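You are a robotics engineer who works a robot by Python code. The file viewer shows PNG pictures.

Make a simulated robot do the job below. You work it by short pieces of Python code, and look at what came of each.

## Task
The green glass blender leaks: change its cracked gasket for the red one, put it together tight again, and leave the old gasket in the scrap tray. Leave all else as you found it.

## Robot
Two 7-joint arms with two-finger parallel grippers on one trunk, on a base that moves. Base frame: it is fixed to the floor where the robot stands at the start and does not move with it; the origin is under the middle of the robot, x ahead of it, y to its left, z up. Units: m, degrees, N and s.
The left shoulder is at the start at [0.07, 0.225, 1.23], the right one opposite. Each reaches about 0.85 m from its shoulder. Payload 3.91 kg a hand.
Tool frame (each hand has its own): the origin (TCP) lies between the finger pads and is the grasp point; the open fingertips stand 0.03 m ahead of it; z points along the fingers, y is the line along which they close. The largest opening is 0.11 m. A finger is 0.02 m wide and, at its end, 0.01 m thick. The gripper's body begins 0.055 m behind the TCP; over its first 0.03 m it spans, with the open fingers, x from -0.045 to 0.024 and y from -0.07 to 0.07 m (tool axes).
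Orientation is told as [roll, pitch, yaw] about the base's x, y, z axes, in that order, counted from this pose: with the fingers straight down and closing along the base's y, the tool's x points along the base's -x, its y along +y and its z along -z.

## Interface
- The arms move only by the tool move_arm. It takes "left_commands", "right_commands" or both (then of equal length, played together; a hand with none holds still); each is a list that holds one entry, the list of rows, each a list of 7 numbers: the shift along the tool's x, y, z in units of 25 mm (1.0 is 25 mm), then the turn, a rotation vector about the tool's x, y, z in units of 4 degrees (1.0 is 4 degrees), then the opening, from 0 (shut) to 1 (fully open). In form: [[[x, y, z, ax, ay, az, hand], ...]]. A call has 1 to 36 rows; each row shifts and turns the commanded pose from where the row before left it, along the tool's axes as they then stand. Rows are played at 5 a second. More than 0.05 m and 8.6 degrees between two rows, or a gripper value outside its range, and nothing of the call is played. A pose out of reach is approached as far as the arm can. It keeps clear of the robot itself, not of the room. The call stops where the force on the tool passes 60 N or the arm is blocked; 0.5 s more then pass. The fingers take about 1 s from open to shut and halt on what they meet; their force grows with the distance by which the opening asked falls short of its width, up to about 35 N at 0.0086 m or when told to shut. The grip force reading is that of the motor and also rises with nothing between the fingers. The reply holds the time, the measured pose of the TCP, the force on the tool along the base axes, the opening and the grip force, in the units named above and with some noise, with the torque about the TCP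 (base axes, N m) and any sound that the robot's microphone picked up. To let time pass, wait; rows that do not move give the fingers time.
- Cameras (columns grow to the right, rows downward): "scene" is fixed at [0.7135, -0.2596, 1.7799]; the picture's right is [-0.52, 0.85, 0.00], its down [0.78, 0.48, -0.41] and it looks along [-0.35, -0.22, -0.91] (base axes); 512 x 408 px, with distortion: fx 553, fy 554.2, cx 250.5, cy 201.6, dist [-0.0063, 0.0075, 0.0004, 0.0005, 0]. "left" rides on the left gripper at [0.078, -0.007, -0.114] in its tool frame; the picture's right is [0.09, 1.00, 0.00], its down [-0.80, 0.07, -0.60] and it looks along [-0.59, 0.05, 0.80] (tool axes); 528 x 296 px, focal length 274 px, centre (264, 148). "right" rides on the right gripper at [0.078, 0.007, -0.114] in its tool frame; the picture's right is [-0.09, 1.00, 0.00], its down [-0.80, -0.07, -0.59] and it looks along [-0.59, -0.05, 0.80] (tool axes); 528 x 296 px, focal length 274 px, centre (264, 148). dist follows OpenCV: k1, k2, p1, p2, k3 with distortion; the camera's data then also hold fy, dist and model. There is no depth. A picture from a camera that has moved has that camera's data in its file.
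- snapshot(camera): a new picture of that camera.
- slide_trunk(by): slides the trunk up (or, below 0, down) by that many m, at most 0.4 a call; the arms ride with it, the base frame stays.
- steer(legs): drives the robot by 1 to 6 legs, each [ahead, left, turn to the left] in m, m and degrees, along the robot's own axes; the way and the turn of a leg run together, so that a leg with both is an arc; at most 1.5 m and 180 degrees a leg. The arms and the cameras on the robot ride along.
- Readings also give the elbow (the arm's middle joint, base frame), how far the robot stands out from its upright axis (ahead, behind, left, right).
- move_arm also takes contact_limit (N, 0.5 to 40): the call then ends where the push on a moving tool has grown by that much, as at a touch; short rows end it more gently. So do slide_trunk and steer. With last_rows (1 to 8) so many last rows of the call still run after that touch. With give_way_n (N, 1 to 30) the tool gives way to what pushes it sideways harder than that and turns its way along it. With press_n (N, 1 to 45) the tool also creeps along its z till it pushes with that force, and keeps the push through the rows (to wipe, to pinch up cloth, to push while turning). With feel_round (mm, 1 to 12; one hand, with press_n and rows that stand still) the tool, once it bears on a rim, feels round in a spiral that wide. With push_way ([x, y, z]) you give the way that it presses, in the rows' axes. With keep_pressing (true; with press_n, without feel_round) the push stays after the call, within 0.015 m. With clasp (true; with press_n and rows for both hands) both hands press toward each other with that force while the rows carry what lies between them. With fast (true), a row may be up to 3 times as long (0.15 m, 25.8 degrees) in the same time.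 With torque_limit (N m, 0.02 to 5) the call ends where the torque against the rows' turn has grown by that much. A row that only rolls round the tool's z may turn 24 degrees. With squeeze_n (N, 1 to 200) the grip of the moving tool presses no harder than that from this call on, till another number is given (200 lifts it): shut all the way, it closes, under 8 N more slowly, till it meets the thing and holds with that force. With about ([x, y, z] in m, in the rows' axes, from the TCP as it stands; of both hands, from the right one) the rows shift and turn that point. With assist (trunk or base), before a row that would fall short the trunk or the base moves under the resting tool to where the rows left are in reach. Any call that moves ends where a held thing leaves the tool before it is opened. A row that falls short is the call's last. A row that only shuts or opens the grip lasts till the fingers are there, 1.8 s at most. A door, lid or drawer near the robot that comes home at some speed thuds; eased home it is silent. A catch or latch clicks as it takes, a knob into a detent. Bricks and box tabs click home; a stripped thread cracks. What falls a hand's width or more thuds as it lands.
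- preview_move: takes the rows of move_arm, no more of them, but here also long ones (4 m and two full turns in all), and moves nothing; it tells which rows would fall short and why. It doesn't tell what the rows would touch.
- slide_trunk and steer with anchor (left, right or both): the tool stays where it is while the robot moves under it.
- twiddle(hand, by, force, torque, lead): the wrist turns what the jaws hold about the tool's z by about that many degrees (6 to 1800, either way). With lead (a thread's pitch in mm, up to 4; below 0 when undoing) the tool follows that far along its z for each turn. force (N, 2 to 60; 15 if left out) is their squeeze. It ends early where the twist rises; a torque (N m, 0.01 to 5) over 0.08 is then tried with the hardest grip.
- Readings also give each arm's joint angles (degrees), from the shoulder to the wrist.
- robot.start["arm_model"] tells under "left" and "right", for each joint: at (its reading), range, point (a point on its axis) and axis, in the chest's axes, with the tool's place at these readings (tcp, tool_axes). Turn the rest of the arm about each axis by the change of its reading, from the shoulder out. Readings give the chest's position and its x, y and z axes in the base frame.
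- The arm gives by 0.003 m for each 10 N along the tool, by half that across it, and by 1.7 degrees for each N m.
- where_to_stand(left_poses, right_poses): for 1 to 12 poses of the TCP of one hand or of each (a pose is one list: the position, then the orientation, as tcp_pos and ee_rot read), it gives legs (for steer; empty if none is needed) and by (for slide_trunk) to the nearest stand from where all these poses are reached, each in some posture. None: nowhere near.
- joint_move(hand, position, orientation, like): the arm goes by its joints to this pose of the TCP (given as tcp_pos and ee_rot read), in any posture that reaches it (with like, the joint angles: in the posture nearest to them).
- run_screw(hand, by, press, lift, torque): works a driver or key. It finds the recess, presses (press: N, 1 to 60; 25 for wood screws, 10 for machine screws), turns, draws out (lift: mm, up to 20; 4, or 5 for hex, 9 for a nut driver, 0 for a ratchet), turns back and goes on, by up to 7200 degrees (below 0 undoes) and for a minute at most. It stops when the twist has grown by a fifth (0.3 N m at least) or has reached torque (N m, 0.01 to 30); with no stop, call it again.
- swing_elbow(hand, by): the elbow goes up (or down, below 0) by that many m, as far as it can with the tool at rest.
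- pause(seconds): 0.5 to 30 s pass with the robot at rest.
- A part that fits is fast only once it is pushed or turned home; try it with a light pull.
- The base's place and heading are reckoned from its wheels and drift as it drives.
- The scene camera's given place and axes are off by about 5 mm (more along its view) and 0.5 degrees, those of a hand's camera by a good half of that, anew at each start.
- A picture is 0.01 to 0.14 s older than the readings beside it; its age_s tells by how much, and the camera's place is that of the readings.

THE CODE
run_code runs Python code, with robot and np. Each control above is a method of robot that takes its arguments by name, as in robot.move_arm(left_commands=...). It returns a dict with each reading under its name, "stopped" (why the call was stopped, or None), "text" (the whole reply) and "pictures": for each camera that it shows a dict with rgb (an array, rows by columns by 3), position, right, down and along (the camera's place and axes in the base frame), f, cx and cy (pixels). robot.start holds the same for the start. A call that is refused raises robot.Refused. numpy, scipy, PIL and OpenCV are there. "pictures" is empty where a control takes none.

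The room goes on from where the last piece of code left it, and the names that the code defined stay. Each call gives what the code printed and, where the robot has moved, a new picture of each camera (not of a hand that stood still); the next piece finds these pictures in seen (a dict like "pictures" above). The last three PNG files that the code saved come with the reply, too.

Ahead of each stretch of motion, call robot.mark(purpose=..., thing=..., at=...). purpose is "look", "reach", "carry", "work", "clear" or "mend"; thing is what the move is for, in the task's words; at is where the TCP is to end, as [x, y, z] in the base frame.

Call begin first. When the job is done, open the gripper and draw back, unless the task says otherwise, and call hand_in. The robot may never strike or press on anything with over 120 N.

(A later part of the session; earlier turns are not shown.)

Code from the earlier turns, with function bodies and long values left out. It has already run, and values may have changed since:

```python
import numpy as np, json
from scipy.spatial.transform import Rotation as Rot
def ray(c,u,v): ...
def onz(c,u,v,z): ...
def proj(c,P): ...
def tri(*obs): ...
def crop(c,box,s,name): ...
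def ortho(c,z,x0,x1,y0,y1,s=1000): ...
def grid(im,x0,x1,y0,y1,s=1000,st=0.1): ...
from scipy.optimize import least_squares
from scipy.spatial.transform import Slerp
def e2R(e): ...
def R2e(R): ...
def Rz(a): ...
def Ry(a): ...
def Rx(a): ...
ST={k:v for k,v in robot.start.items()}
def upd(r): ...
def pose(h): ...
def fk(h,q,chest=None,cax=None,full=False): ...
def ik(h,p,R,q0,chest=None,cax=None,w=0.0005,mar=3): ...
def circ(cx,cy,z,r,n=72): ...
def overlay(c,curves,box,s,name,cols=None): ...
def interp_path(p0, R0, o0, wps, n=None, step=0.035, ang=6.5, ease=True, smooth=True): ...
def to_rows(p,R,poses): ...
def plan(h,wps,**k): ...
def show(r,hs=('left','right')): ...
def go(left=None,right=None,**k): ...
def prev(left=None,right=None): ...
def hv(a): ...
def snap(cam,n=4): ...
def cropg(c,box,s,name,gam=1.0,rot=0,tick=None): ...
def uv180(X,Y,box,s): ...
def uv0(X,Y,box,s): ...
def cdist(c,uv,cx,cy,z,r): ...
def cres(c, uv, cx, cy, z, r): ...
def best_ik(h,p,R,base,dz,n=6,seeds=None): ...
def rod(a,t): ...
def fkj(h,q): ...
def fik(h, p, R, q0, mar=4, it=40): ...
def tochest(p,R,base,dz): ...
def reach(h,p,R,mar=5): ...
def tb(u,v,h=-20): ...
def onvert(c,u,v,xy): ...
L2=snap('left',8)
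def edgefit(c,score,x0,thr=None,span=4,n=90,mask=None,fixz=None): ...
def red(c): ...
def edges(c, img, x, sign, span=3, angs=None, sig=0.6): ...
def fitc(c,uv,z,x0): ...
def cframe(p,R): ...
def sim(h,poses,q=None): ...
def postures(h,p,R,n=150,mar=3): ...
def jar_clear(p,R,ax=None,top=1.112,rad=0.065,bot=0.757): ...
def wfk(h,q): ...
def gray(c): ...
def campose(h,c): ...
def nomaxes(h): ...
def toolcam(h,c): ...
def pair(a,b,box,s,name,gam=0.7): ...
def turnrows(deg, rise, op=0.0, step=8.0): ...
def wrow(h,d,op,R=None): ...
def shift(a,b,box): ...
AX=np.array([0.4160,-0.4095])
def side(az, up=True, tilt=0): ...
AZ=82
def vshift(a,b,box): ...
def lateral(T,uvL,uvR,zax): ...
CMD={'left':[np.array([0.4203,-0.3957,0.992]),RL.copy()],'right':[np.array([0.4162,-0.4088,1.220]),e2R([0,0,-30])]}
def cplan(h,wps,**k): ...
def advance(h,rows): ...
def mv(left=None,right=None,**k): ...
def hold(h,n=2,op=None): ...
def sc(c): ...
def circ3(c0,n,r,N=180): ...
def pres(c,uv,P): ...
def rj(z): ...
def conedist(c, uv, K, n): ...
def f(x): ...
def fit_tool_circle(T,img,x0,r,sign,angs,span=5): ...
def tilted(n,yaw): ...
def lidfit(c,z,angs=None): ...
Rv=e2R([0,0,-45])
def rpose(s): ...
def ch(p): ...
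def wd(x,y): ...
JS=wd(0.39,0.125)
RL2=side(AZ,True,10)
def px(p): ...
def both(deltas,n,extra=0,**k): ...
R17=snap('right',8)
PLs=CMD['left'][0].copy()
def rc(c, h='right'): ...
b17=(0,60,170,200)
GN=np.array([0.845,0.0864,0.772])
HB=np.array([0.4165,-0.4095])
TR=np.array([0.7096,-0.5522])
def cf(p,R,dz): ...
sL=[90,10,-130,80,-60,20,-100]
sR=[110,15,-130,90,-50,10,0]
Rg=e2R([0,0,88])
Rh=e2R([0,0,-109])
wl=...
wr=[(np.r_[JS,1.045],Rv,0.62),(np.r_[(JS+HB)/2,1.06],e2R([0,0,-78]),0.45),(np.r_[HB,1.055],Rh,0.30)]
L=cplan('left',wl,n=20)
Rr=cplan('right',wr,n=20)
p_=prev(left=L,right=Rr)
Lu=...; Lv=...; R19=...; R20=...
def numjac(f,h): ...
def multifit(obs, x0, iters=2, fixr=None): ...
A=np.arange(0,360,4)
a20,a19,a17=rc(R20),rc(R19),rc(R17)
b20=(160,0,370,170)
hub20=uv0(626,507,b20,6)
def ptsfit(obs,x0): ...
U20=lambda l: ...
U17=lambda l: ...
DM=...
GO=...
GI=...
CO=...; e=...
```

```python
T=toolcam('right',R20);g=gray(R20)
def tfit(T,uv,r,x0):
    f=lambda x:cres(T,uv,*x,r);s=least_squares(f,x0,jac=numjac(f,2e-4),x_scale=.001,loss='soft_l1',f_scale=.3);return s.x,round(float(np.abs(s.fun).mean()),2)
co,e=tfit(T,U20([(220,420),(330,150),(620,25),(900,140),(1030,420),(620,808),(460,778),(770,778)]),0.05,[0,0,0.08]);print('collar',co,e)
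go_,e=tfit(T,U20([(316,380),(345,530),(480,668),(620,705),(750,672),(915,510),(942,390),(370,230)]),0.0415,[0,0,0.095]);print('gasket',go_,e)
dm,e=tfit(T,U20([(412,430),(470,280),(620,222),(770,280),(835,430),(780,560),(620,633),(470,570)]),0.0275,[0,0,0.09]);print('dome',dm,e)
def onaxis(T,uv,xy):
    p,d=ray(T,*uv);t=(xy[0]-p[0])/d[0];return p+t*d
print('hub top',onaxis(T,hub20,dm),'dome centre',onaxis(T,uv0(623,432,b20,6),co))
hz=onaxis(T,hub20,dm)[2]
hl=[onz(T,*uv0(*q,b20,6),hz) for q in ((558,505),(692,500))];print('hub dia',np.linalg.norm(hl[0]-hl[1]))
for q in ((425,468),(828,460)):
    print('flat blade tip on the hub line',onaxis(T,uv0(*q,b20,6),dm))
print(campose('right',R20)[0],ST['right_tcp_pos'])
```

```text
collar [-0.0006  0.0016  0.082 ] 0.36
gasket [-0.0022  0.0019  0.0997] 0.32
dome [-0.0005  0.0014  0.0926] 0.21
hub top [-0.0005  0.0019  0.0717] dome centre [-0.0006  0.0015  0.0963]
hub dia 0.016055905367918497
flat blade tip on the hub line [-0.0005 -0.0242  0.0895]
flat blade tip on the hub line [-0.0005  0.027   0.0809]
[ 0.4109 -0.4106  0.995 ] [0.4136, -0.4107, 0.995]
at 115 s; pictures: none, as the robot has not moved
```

```python
p,R=CMD['right'];tgt=p+R@np.array([-0.0003,0.0016,0.051])
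rows=cplan('right',[(p+R@np.array([-0.0003,0.0016,0.03]),R,0.27),(tgt,R,0.26)],n=6)
r=mv(right=rows+hold('right',1,0.26),contact_limit=3)
R21=snap('right',6);T=toolcam('right',R21)
cropg(R21,(160,0,370,190),5.5,'r.png',0.65)
```

```text
t 118.2 stopped: stopped in row 7 (right hand): the force on the tool changed by as much as was asked; the commanded pose now lies on the row's line, as far along as the tool got
right [0.4147, -0.4104, 0.9445] [0.1, 0.1, -108.9] F [1.5, -0.2, 2.4] T [0.01, -0.06, 0.03] w 0.0283 g 0.2 q [123.8, 28.0, -115.4, 128.4, -65.1, 17.8, -83.8]
  > right joints allow a turn about the tool's z of: [260.0, -90.0]
  > stopped in row 7 (right hand): the force on the tool changed by as much as was asked; the commanded pose now lies on the row's line, as far along as the tool got
   right cmd [ 0.4147 -0.4104  0.9445] meas-cmd mm [0. 0. 0.] ang [0. 0. 0.] meanF None
at 118 s; pictures: scene, right, r.png
```

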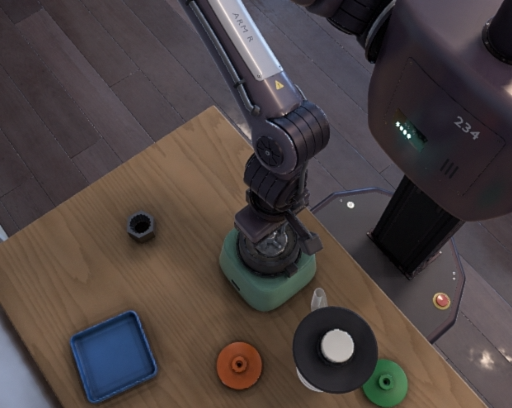

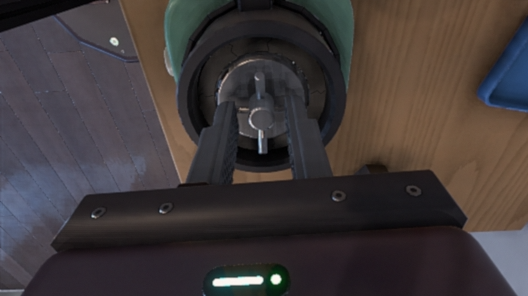

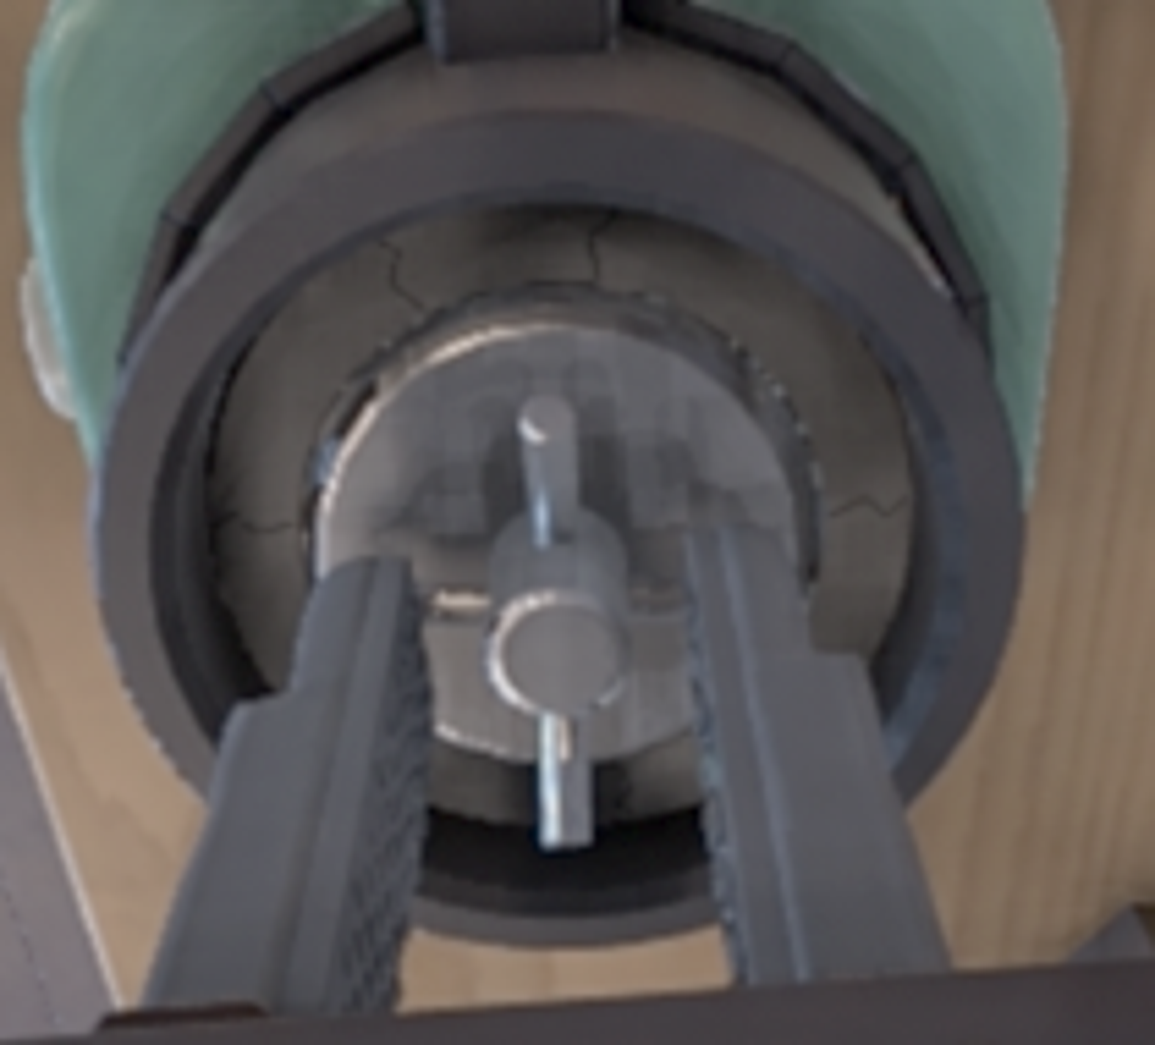

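```python
b21=(160,0,370,190);U21=lambda l:[uv0(*q,b21,5.5) for q in l]
co,e=tfit(T,U21([(95,540),(200,260),(560,108),(900,245),(1027,520),(560,948),(430,925),(700,930)]),0.05,[0,0,0.03]);print('collar',co,e)
print('hub',onaxis(T,uv0(557,655,b21,5.5),co))
CMD['right']=[np.array([0.4147,-0.4104,0.9443]),Rh]
r=mv(right=[[0,0,-0.0015/0.025,0,0,0,0.22],[0]*7,[0]*7,[0]*7])
PH=CMD['right'][0].copy();R22=snap('right',6)
robot.mark(purpose="carry",thing="blade unit with the cracked gasket (out of the collar, to the table)",at=[0.585,-0.468,0.82])
r=mv(right=cplan('right',[(PH+[0,0,0.006],Rh,0)],n=3)+hold('right',2,0))
R23=snap('right',6);pair(R22,R23,(165,0,360,185),4,'r.png',0.65)
```

```text
collar [0.0005 0.0006 0.0321] 0.23
hub [0.0005 0.0003 0.0212]
t 119.4 stopped: None
right [0.4145, -0.4111, 0.947] [0.1, 0.2, -108.9] F [-1.0, 0.1, -0.7] T [0.02, 0.0, -0.01] w 0.0148 g 35.2 q [124.0, 28.1, -115.3, 128.4, -65.2, 18.0, -83.9]
  > right joints allow a turn about the tool's z of: [260.0, -90.0]
   right cmd [ 0.4147 -0.4104  0.9458] meas-cmd mm [-0.2 -0.7  1.2] ang [ 0.2 -0.2  0.1] meanF [0.02, 0.06, 0.13]
t 120.5 stopped: None
right [0.4163, -0.4104, 0.9535] [0.2, 0.2, -108.9] F [-0.2, 0.5, -2.0] T [-0.01, -0.04, -0.01] w 0.0148 g 35.3 q [124.7, 28.4, -114.6, 128.5, -65.7, 19.1, -83.9]
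  > right joints allow a turn about the tool's z of: [260.0, -90.0]
   right cmd [ 0.4147 -0.4104  0.9518] meas-cmd mm [1.6 0.  1.7] ang [ 0.1 -0.3  0.1] meanF [0.09, -0.45, -1.59]
at 121 s; pictures: scene, right, r.png
```

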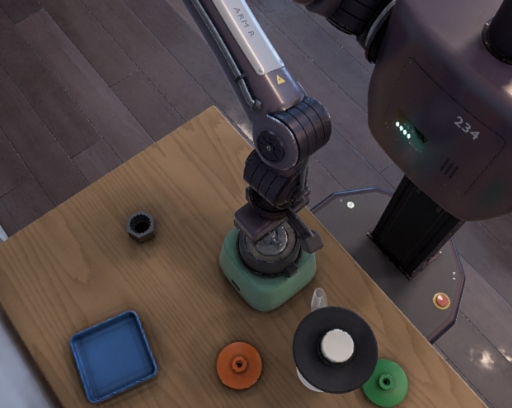

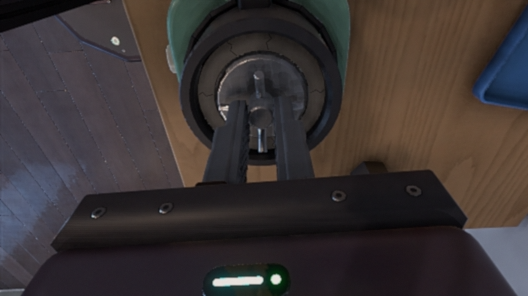

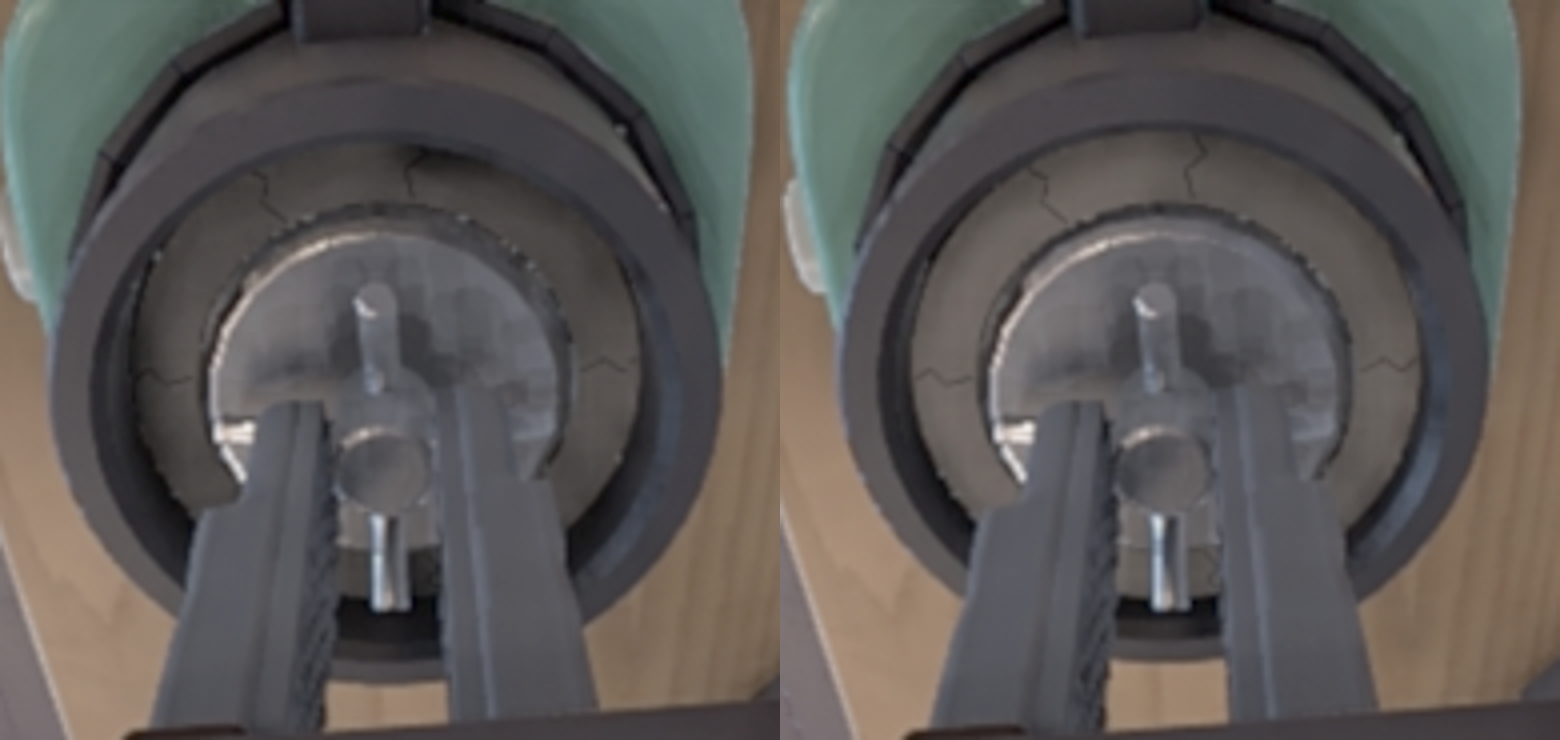

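```python
c0=np.array(ST['chest position']);BS=wd(0.52,-0.075);print(BS)
wr=[(PH+[0,0,0.06],Rh,0),(np.r_[(HB+BS)/2,1.012],Rh,0),(np.r_[BS*0.93+HB*0.07,0.96],Rh,0),(np.r_[BS,0.855],Rh,0)]
rows=cplan('right',wr,step=0.022);print(len(rows));prev(right=rows)
r=mv(right=rows+hold('right',1,0))
Sp=snap('scene',6);R24=snap('right',6)
cropg(Sp,(140,200,330,408),5.5,'s.png',0.65);cropg(R24,(165,0,360,185),5,'r.png',0.7)
```

```text
[ 0.5804 -0.4637]
18
every row is in reach
t 124.6 stopped: None
right [0.5803, -0.463, 0.8576] [0.2, 0.2, -108.9] F [-0.6, 0.9, -1.5] T [0.0, 0.01, 0.0] w 0.0148 g 35.0 q [108.9, 13.1, -127.7, 86.3, -57.6, 20.1, -108.6]
  > right joints allow a turn about the tool's z of: [290.0, -70.0]
   right cmd [ 0.5804 -0.4637  0.855 ] meas-cmd mm [-0.1  0.7  2.6] ang [ 0.1 -0.3  0.1] meanF None
at 125 s; pictures: scene, right, s.png, r.png
```

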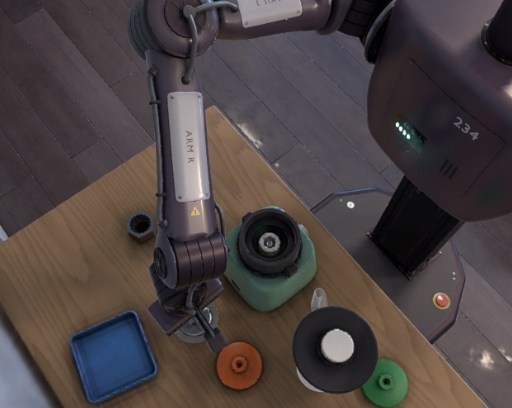

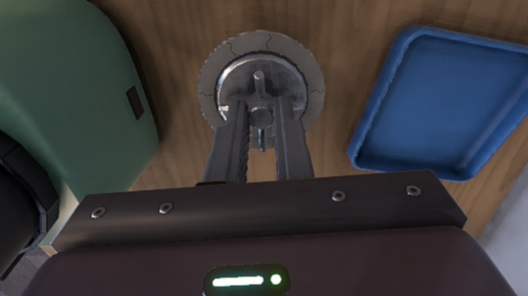

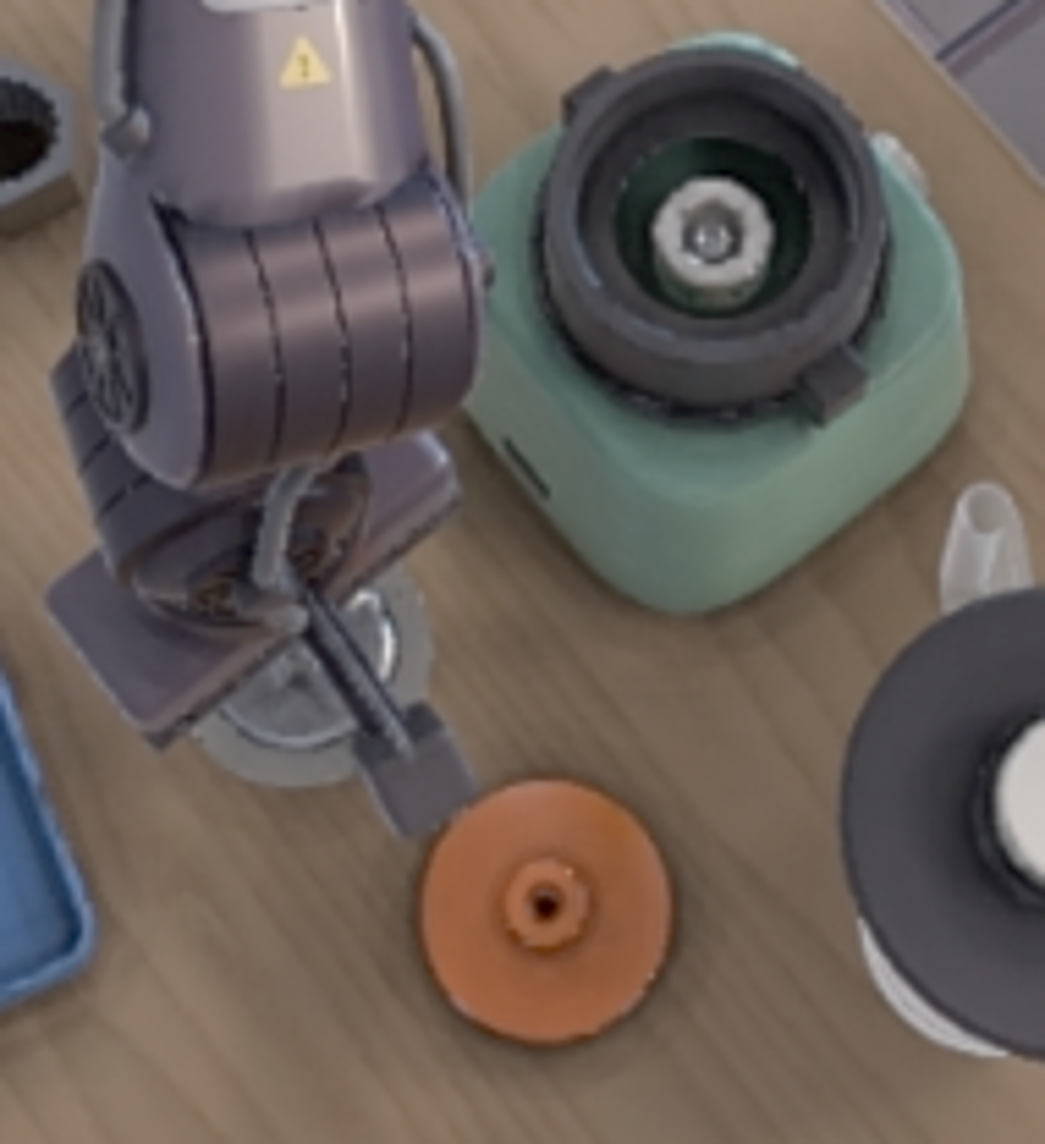

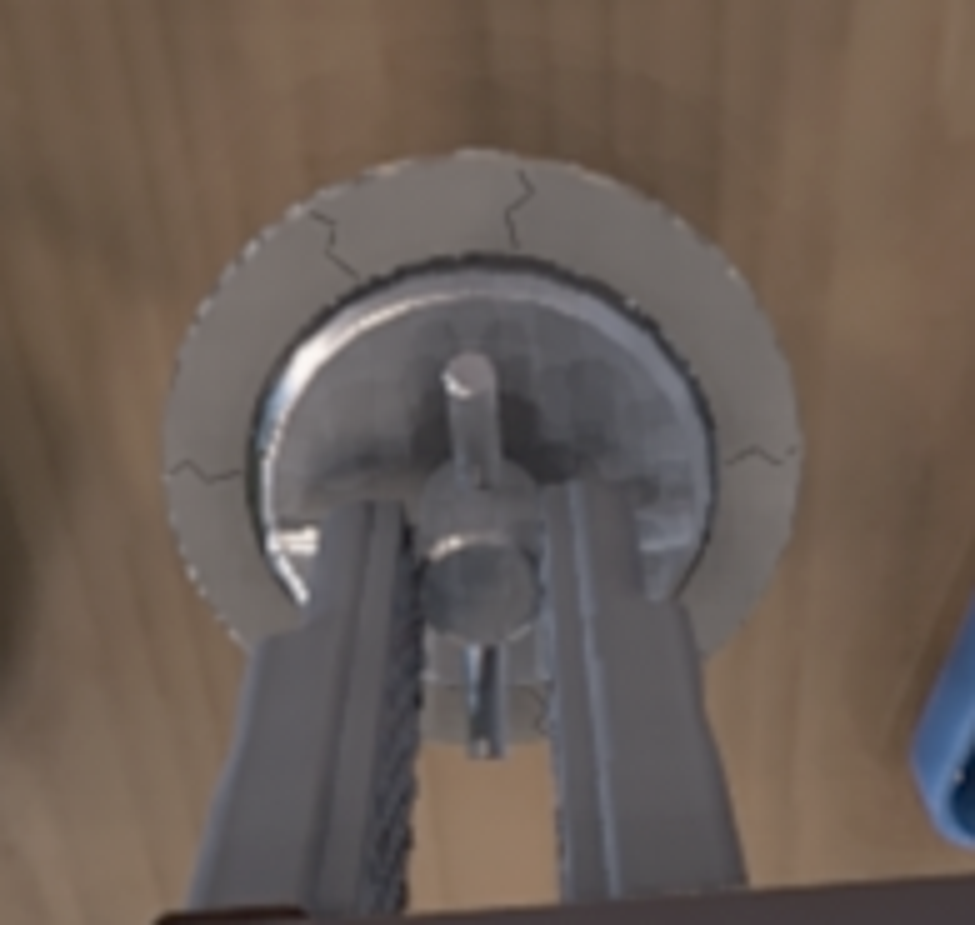

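```python
rows=[[0,0,0.004/0.025,0,0,0,0]]*3+[[0,0,0.002/0.025,0,0,0,0]]*21
r=mv(right=rows,contact_limit=3)
r=upd(robot.pause(seconds=0.5));show(r,['right']);print(r['right_mean force'])
R25=snap('right',8);print(campose('right',R25)[0],shift(R24,R25,(235,50,290,95)))
cropg(R25,(165,0,360,185),5,'r.png',0.7)
```

```text
t 128.2 stopped: stopped in row 15 (right hand): the force on the tool changed by as much as was asked; the commanded pose now lies on the row's line, as far along as the tool got
right [0.5818, -0.4644, 0.8242] [0.1, 0.2, -108.9] F [-0.4, 0.2, -1.1] T [0.02, 0.02, 0.0] w 0.0148 g 35.1 q [103.4, 12.5, -127.3, 83.0, -57.0, 16.8, -110.4]
  > right joints allow a turn about the tool's z of: [300.0, -70.0]
  > stopped in row 15 (right hand): the force on the tool changed by as much as was asked; the commanded pose now lies on the row's line, as far along as the tool got
   right cmd [ 0.5818 -0.4644  0.8242] meas-cmd mm [0. 0. 0.] ang [0. 0. 0.] meanF None
t 128.7 stopped: None
right [0.5818, -0.4644, 0.8242] [0.1, 0.2, -108.9] F [0.6, -0.3, -0.8] T [-0.01, -0.02, -0.01] w 0.0148 g 34.9 q [103.4, 12.5, -127.3, 83.0, -56.9, 16.7, -110.4]
[-0.09, -0.31, -0.72]
[ 0.5789 -0.4659  0.8223] [-0.0241 -0.0388  1.0537]
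at 129 s; pictures: scene, right, r.png
```

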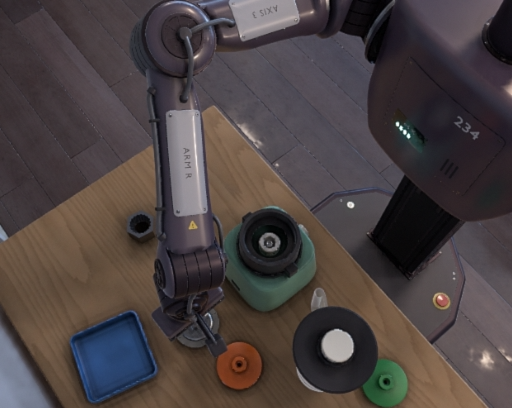

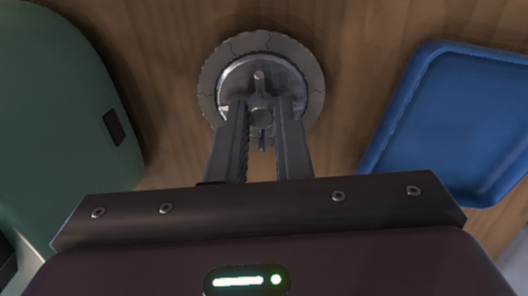

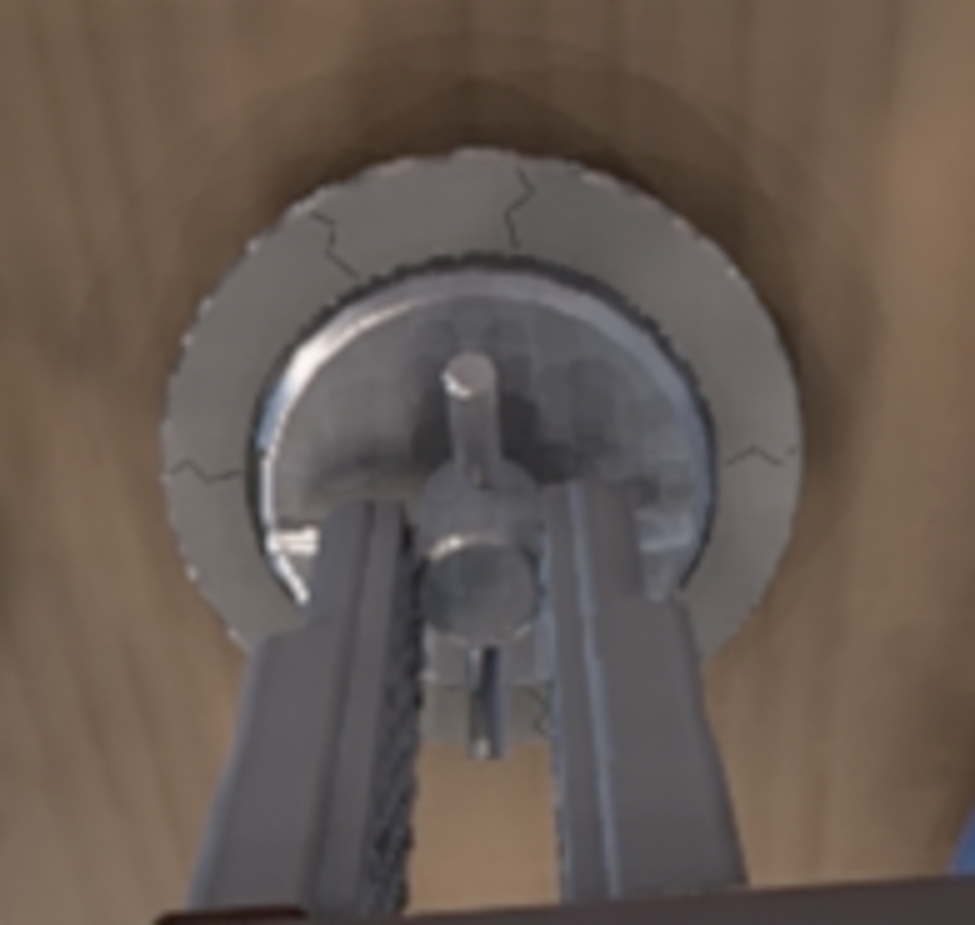

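```python
CMD['right']=[np.array([0.5812,-0.4645,0.8238]),Rh];PB=CMD['right'][0].copy()
robot.mark(purpose="reach",thing="cracked gasket (on the blade plate)",at=[0.581,-0.4645,0.802])
r=mv(right=[[0,0,0.0003/0.025,0,0,0,0],[0,0,0,0,0,0,0.3],[0,0,0,0,0,0,0.6],[0,0,0.004/0.025,0,0,0,0.6],[0,0,0.005/0.025,0,0,0,0.6]]+hold('right',2,0.6))
R26=snap('right',8);cropg(R26,(160,0,365,185),6,'r.png',0.7)
T=toolcam('right',R26);g=gray(R26)
print(shift(R25,R26,(235,50,290,95)))
```

```text
t 130.8 stopped: None
right [0.5817, -0.4634, 0.8124] [0.0, 0.1, -108.9] F [0.7, -0.3, 0.1] T [-0.01, 0.0, -0.02] w 0.0655 g 0.0 q [102.3, 12.0, -127.7, 82.3, -56.4, 16.2, -110.5]
  > right joints allow a turn about the tool's z of: [300.0, -70.0]
   right cmd [ 0.5812 -0.4645  0.8145] meas-cmd mm [ 0.5  1.1 -2.1] ang [ 0.1 -0.   0.1] meanF [0.14, -0.16, -0.14]
[0.634  5.3073 0.8768]
at 131 s; pictures: scene, right, r.png
```

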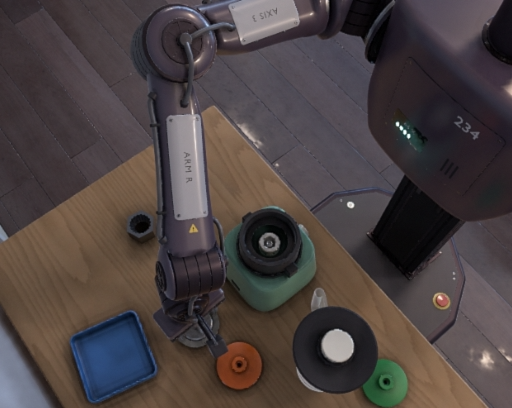

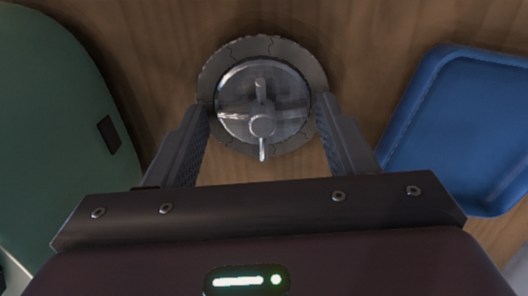

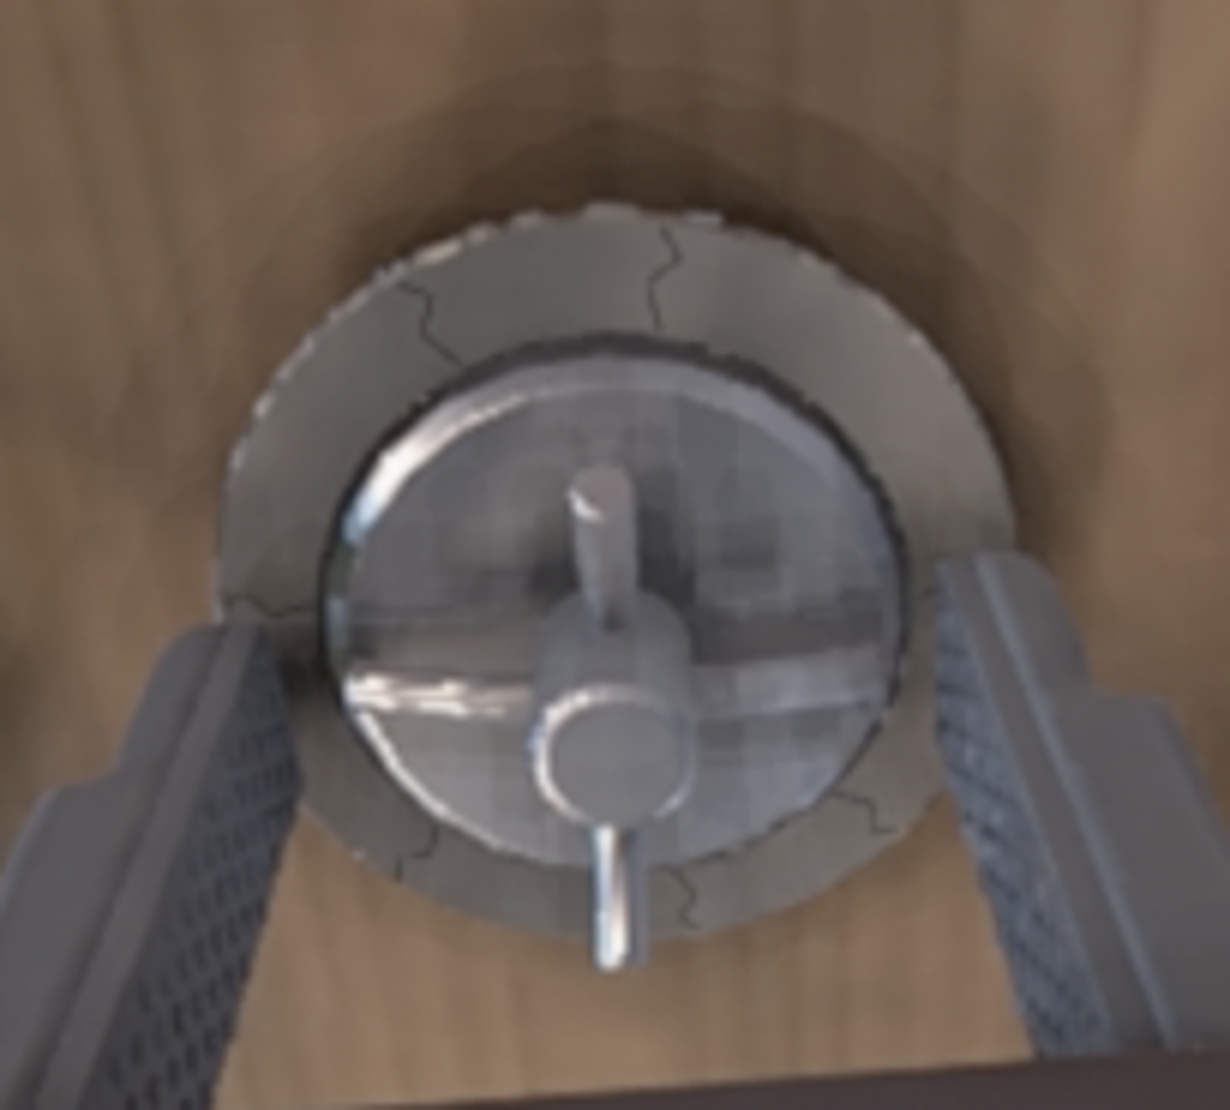

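```python
def ringfit(c,z,x0=(0,0),r=0.0302,angs=None,h='right',img=None,sign=1,span=2.5):
    T=toolcam(h,c);img=gray(c) if img is None else img
    a=np.r_[np.arange(-100,101,3)] if angs is None else angs
    x,e=multifit([(T,img,sign,a,span)],[x0[0],x0[1],z,r],iters=3,fixr=r);return x[:3],e
x25=ringfit(R25,0.0495,(0,0));x26=ringfit(R26,0.040,(0,0.0008));print(x25,x26)
x=x26[0]
rows=[[float(x[0]/0.025*a),float(x[1]/0.025*a),b/0.025,0,0,0,0.6] for a,b in ((.5,.002),(.5,.002),(0,.0015))]+[[0,0,0.0006/0.025,0,0,0,0.6]]*16
r=mv(right=rows,contact_limit=2)
r=upd(robot.pause(seconds=0.5));show(r,['right']);print(r['right_mean force'])
R27=snap('right',8);x27=ringfit(R27,0.031,(0,0),angs=np.arange(-70,71,3));print(x27)
cropg(R27,(160,0,365,185),6,'r.png',0.7)
```

```text
(array([0.0014, 0.0003, 0.0452]), 0.24) (array([0.0015, 0.001 , 0.0358]), 0.23)
t 132.6 stopped: stopped in row 6 (right hand): the force on the tool changed by as much as was asked; the commanded pose now lies on the row's line, as far along as the tool got
right [0.5829, -0.4614, 0.8078] [0.0, 0.1, -108.9] F [0.5, 0.4, 0.0] T [-0.02, 0.0, -0.03] w 0.0655 g 0.0 q [101.4, 11.3, -127.9, 81.0, -56.1, 16.2, -110.7]
  > right joints allow a turn about the tool's z of: [300.0, -70.0]
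  > stopped in row 6 (right hand): the force on the tool changed by as much as was asked; the commanded pose now lies on the row's line, as far along as the tool got
   right cmd [ 0.5829 -0.4614  0.8078] meas-cmd mm [0. 0. 0.] ang [0. 0. 0.] meanF None
t 133.1 stopped: None
right [0.5829, -0.4614, 0.8079] [0.0, 0.1, -108.9] F [0.2, 1.0, -0.2] T [-0.01, 0.0, -0.02] w 0.0655 g 0.0 q [101.4, 11.3, -127.9, 81.0, -56.1, 16.2, -110.7]
[-0.21, -0.03, 0.24]
(array([-0.0008, -0.0012,  0.0302]), 0.19)
at 133 s; pictures: scene, right, r.png
```

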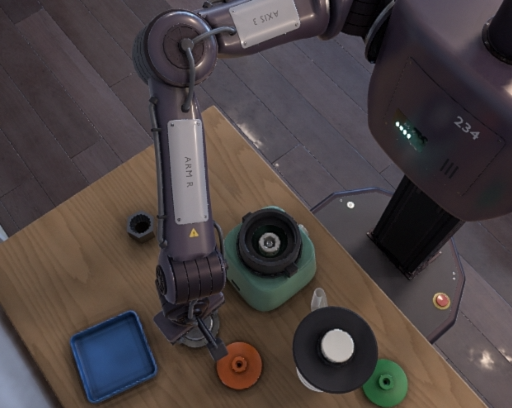

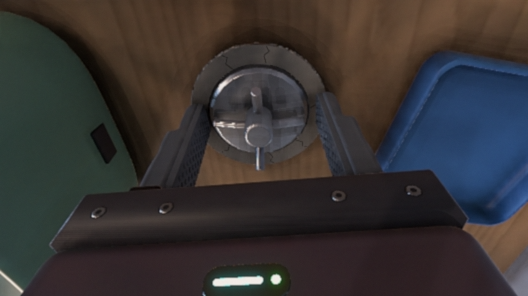

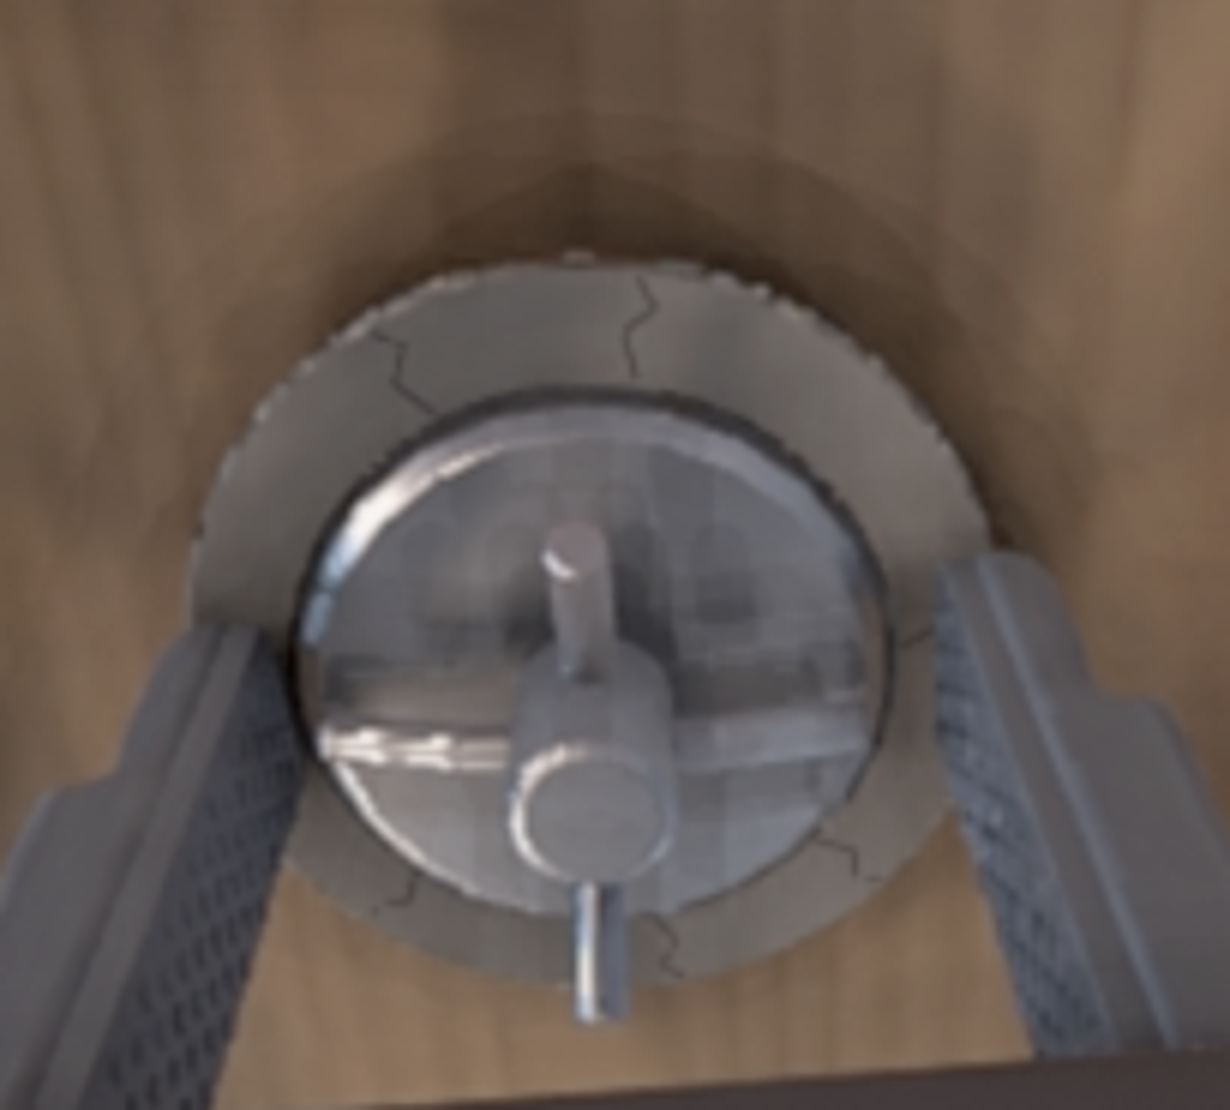

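```python
def ringthick(c,x0,ro=0.0418):
    T=toolcam('left',c);im=red(c);A=np.arange(0,360,3)
    xo=[*x0,ro];eo=edges(T,im,xo,-1,span=4,angs=A);ei=edges(T,im,[*x0,0.0302],1,span=4,angs=A)
    def f(x):
        a=np.maximum(cres(T,eo,x[0],x[1],x[2],ro),cres(T,eo,x[0],x[1],x[2]+x[4],ro))
        b=np.minimum(cres(T,ei,x[0],x[1],x[2],x[3]),cres(T,ei,x[0],x[1],x[2]+x[4],x[3]))
        return np.r_[a,b]
    s=least_squares(f,[*x0,0.0302,0.003],jac=numjac(f,1.5e-4),x_scale=.001,loss='soft_l1',f_scale=.2);return s.x,round(float(np.abs(s.fun).mean()),2)
for c in (Lv,Lu,L2):
    p,R=campose('left',c);print(ringthick(c,R.T@(np.array([0.8463,0.089,0.771])-p)))
cropg(Lv,(210,0,315,105),11,'l.png',1.0)
```

```text
(array([-0.0052, -0.0026,  0.1441,  0.0305,  0.0011]), 0.14)
(array([-0.0041, -0.003 ,  0.2027,  0.0304,  0.0009]), 0.13)
(array([-0.1177, -0.0807,  0.299 ,  0.0305,  0.0013]), 0.11)
at 133 s; pictures: l.png
```

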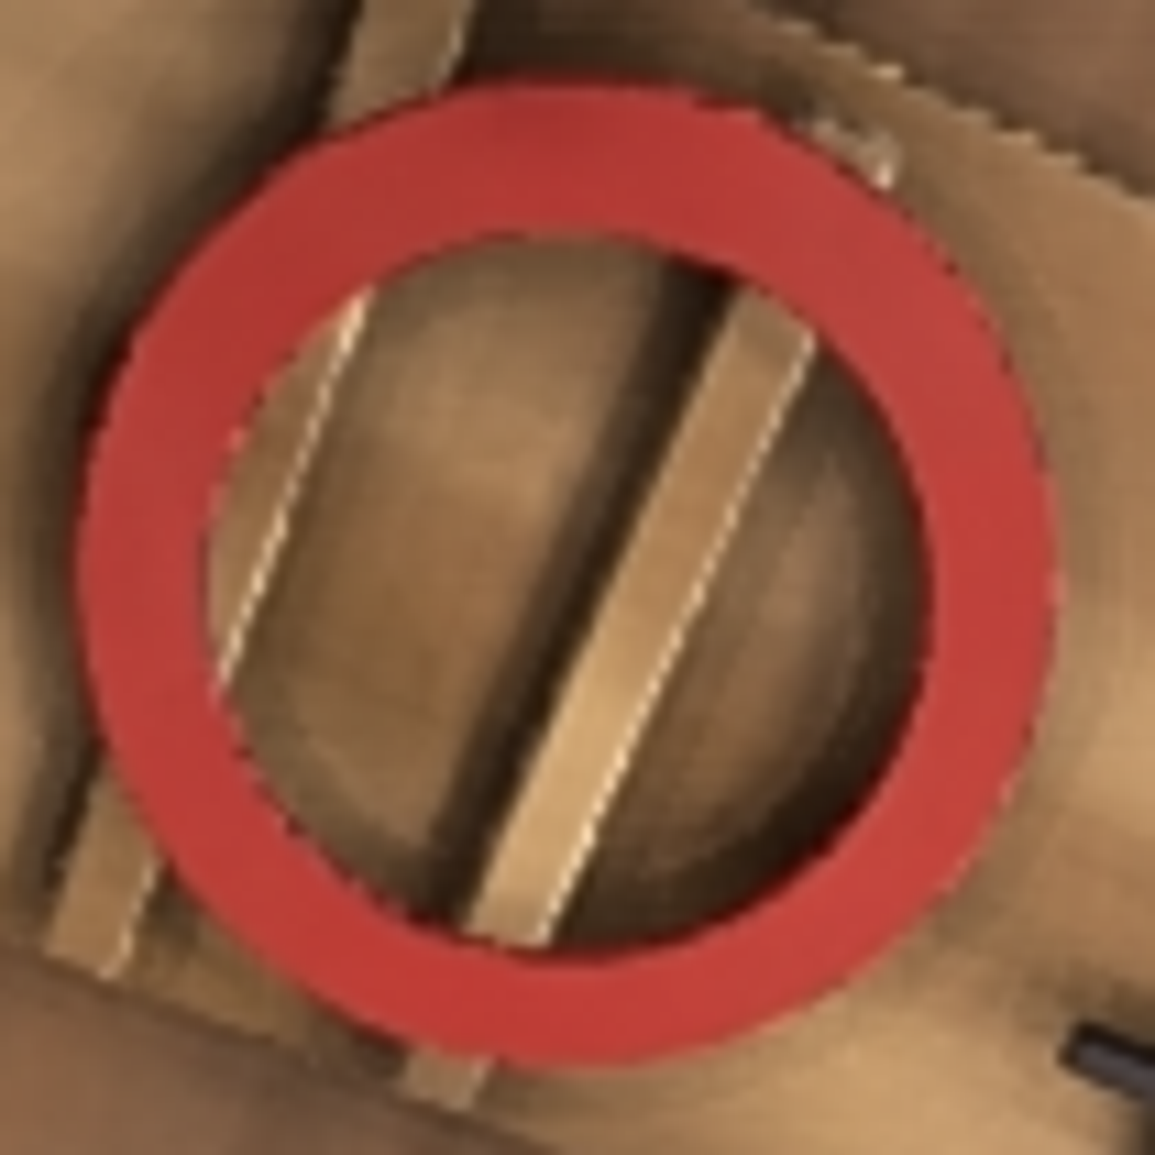

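```python
red0=red
def red(c):
    a=c['rgb'].astype(float)+6;return 255*a[...,0]/a.sum(2)
for c in (Lv,Lu,L2):
    p,R=campose('left',c);print(ringthick(c,R.T@(np.array([0.8463,0.089,0.771])-p)))
print(Lv['rgb'][82:91,263].tolist());print(Lv['rgb'][82:91,266].tolist())
```

```text
(array([-0.0045, -0.003 ,  0.1426,  0.03  ,  0.0014]), 0.3)
(array([-0.0034, -0.0036,  0.2002,  0.03  ,  0.0023]), 0.3)
(array([-0.116 , -0.0807,  0.2953,  0.0298,  0.002 ]), 0.37)
[[65, 46, 28], [63, 45, 27], [63, 41, 25], [71, 35, 22], [98, 33, 24], [140, 44, 37], [188, 70, 63], [193, 66, 58], [192, 63, 56]]
[[65, 46, 29], [65, 46, 30], [64, 39, 24], [75, 32, 20], [110, 35, 26], [162, 57, 50], [188, 67, 60], [190, 63, 56], [191, 63, 56]]
at 133 s; pictures: none, as the robot has not moved
```

```python
CMD['right']=[np.array([0.5829,-0.4614,0.8078]),Rh]
rows=[[0,0,-0.0004/0.025,0,0,0,0.6],[0,0,0,0,0,0,0.85],[-0.0005/0.025,-0.0009/0.025,0.0012/0.025,0,0,0,0.85],[0,0,0.0012/0.025,0,0,0,0.85]]+hold('right',2,0.85)
r=mv(right=rows)
R28=snap('right',8);x28=ringfit(R28,0.028,(0,0));print(x28,ringfit(R28,0.028,(0,0),angs=np.arange(-70,71,3)))
cropg(R28,(150,0,375,185),5.5,'r.png',0.7)
```

```text
t 135.0 stopped: None
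right [0.5813, -0.4639, 0.8053] [0.1, 0.2, -108.9] F [-0.4, 0.2, 0.6] T [-0.02, 0.01, 0.0] w 0.0935 g 0.1 q [101.3, 11.7, -127.9, 81.5, -55.8, 15.7, -110.6]
  > right joints allow a turn about the tool's z of: [300.0, -70.0]
   right cmd [ 0.5819 -0.4616  0.8058] meas-cmd mm [-0.6 -2.3 -0.5] ang [ 0.2 -0.2  0.1] meanF [-0.11, -0.05, 0.01]
(array([0.0003, 0.0002, 0.0283]), 0.24) (array([0.0005, 0.0003, 0.0275]), 0.25)
at 135 s; pictures: scene, right, r.png
```

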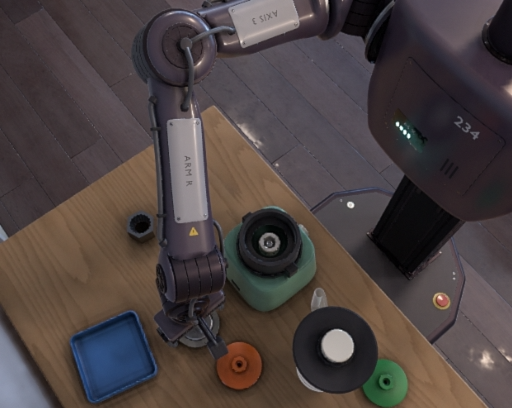

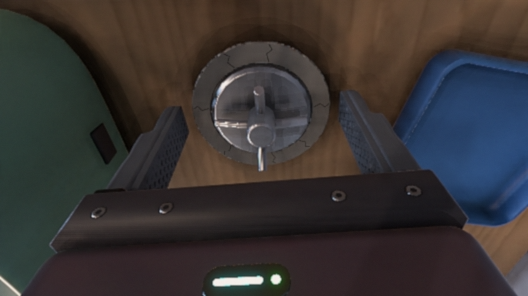

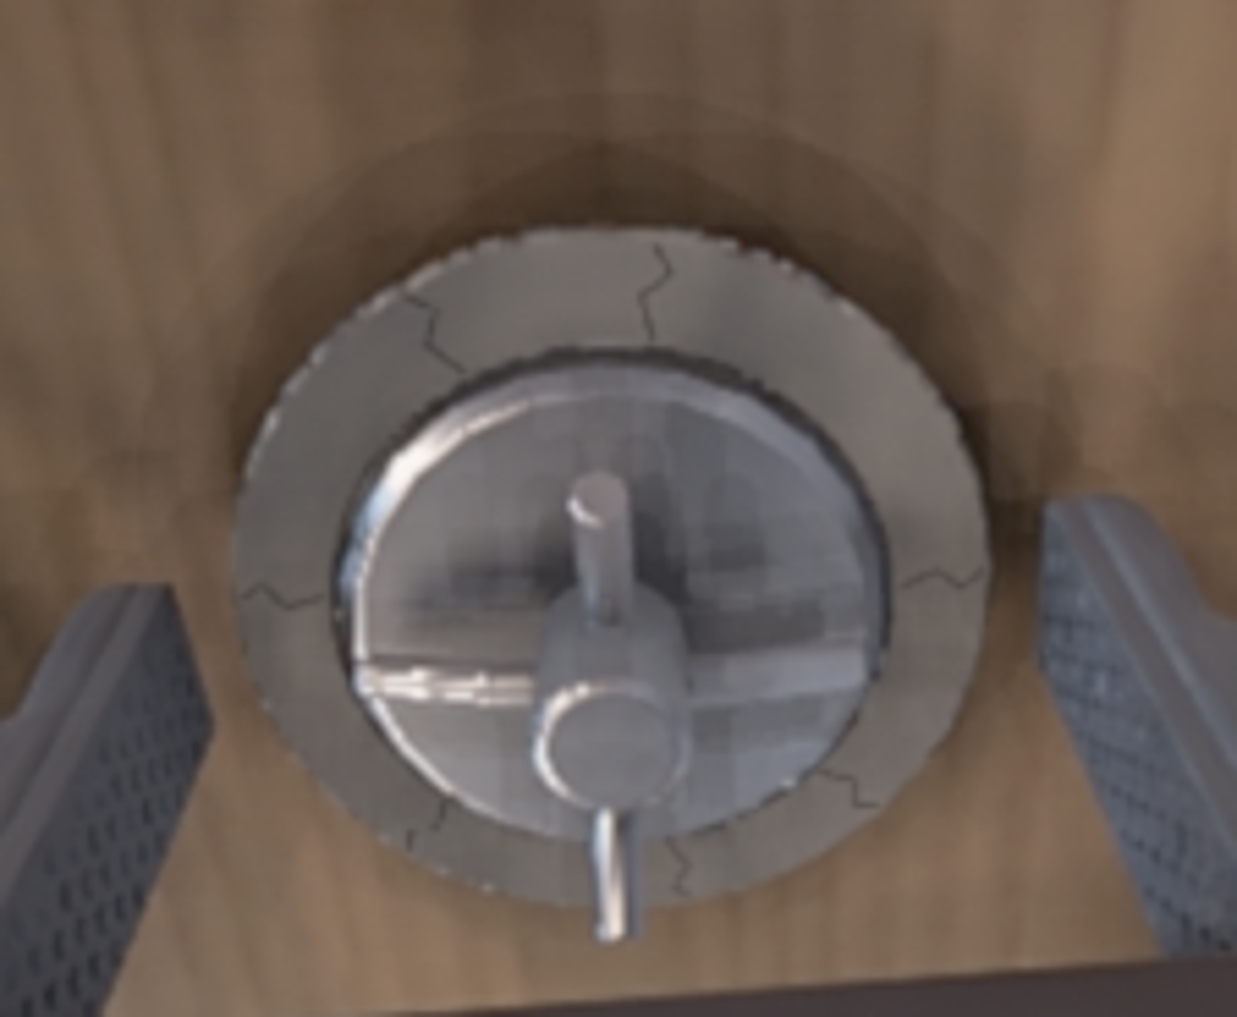

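```python
r=mv(right=[[0]*7]*3,squeeze_n=8)
R29=snap('right',6);PGk=CMD['right'][0].copy()
robot.mark(purpose="carry",thing="cracked gasket (to the scrap tray)",at=[0.705,-0.549,0.80])
r=mv(right=cplan('right',[(PGk+[0,0,0.007],Rh,0)],n=4)+hold('right',2,0))
R30=snap('right',6);pair(R29,R30,(170,20,355,185),4.2,'r.png',0.7);print(ringfit(R29,0.028),ringfit(R30,0.028))
```

```text
t 136.8 stopped: None
right [0.5827, -0.4632, 0.8058] [0.0, 0.2, -108.9] F [0.1, -0.4, 0.2] T [0.0, 0.04, 0.01] w 0.0823 g 7.1 q [101.4, 11.8, -127.9, 81.6, -55.7, 15.7, -110.7]
  > right joints allow a turn about the tool's z of: [300.0, -70.0]
   right cmd [ 0.5819 -0.4616  0.8058] meas-cmd mm [ 0.8 -1.6  0. ] ang [ 0.2 -0.1  0.1] meanF [0.06, 0.19, 0.1]
t 138.1 stopped: None
right [0.5835, -0.4629, 0.8137] [0.0, 0.2, -108.9] F [-0.6, 0.0, 0.4] T [0.0, -0.01, -0.01] w 0.0823 g 6.8 q [102.1, 12.0, -127.5, 82.0, -56.3, 16.1, -110.6]
  > right joints allow a turn about the tool's z of: [300.0, -70.0]
   right cmd [ 0.5819 -0.4616  0.8128] meas-cmd mm [ 1.6 -1.3  0.9] ang [ 0.2 -0.1  0.1] meanF [-0.15, 0.06, 0.24]
(array([ 0.0001, -0.0001,  0.0289]), 0.58) (array([ 0.0006, -0.0001,  0.0248]), 0.55)
at 138 s; pictures: scene, right, r.png
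```

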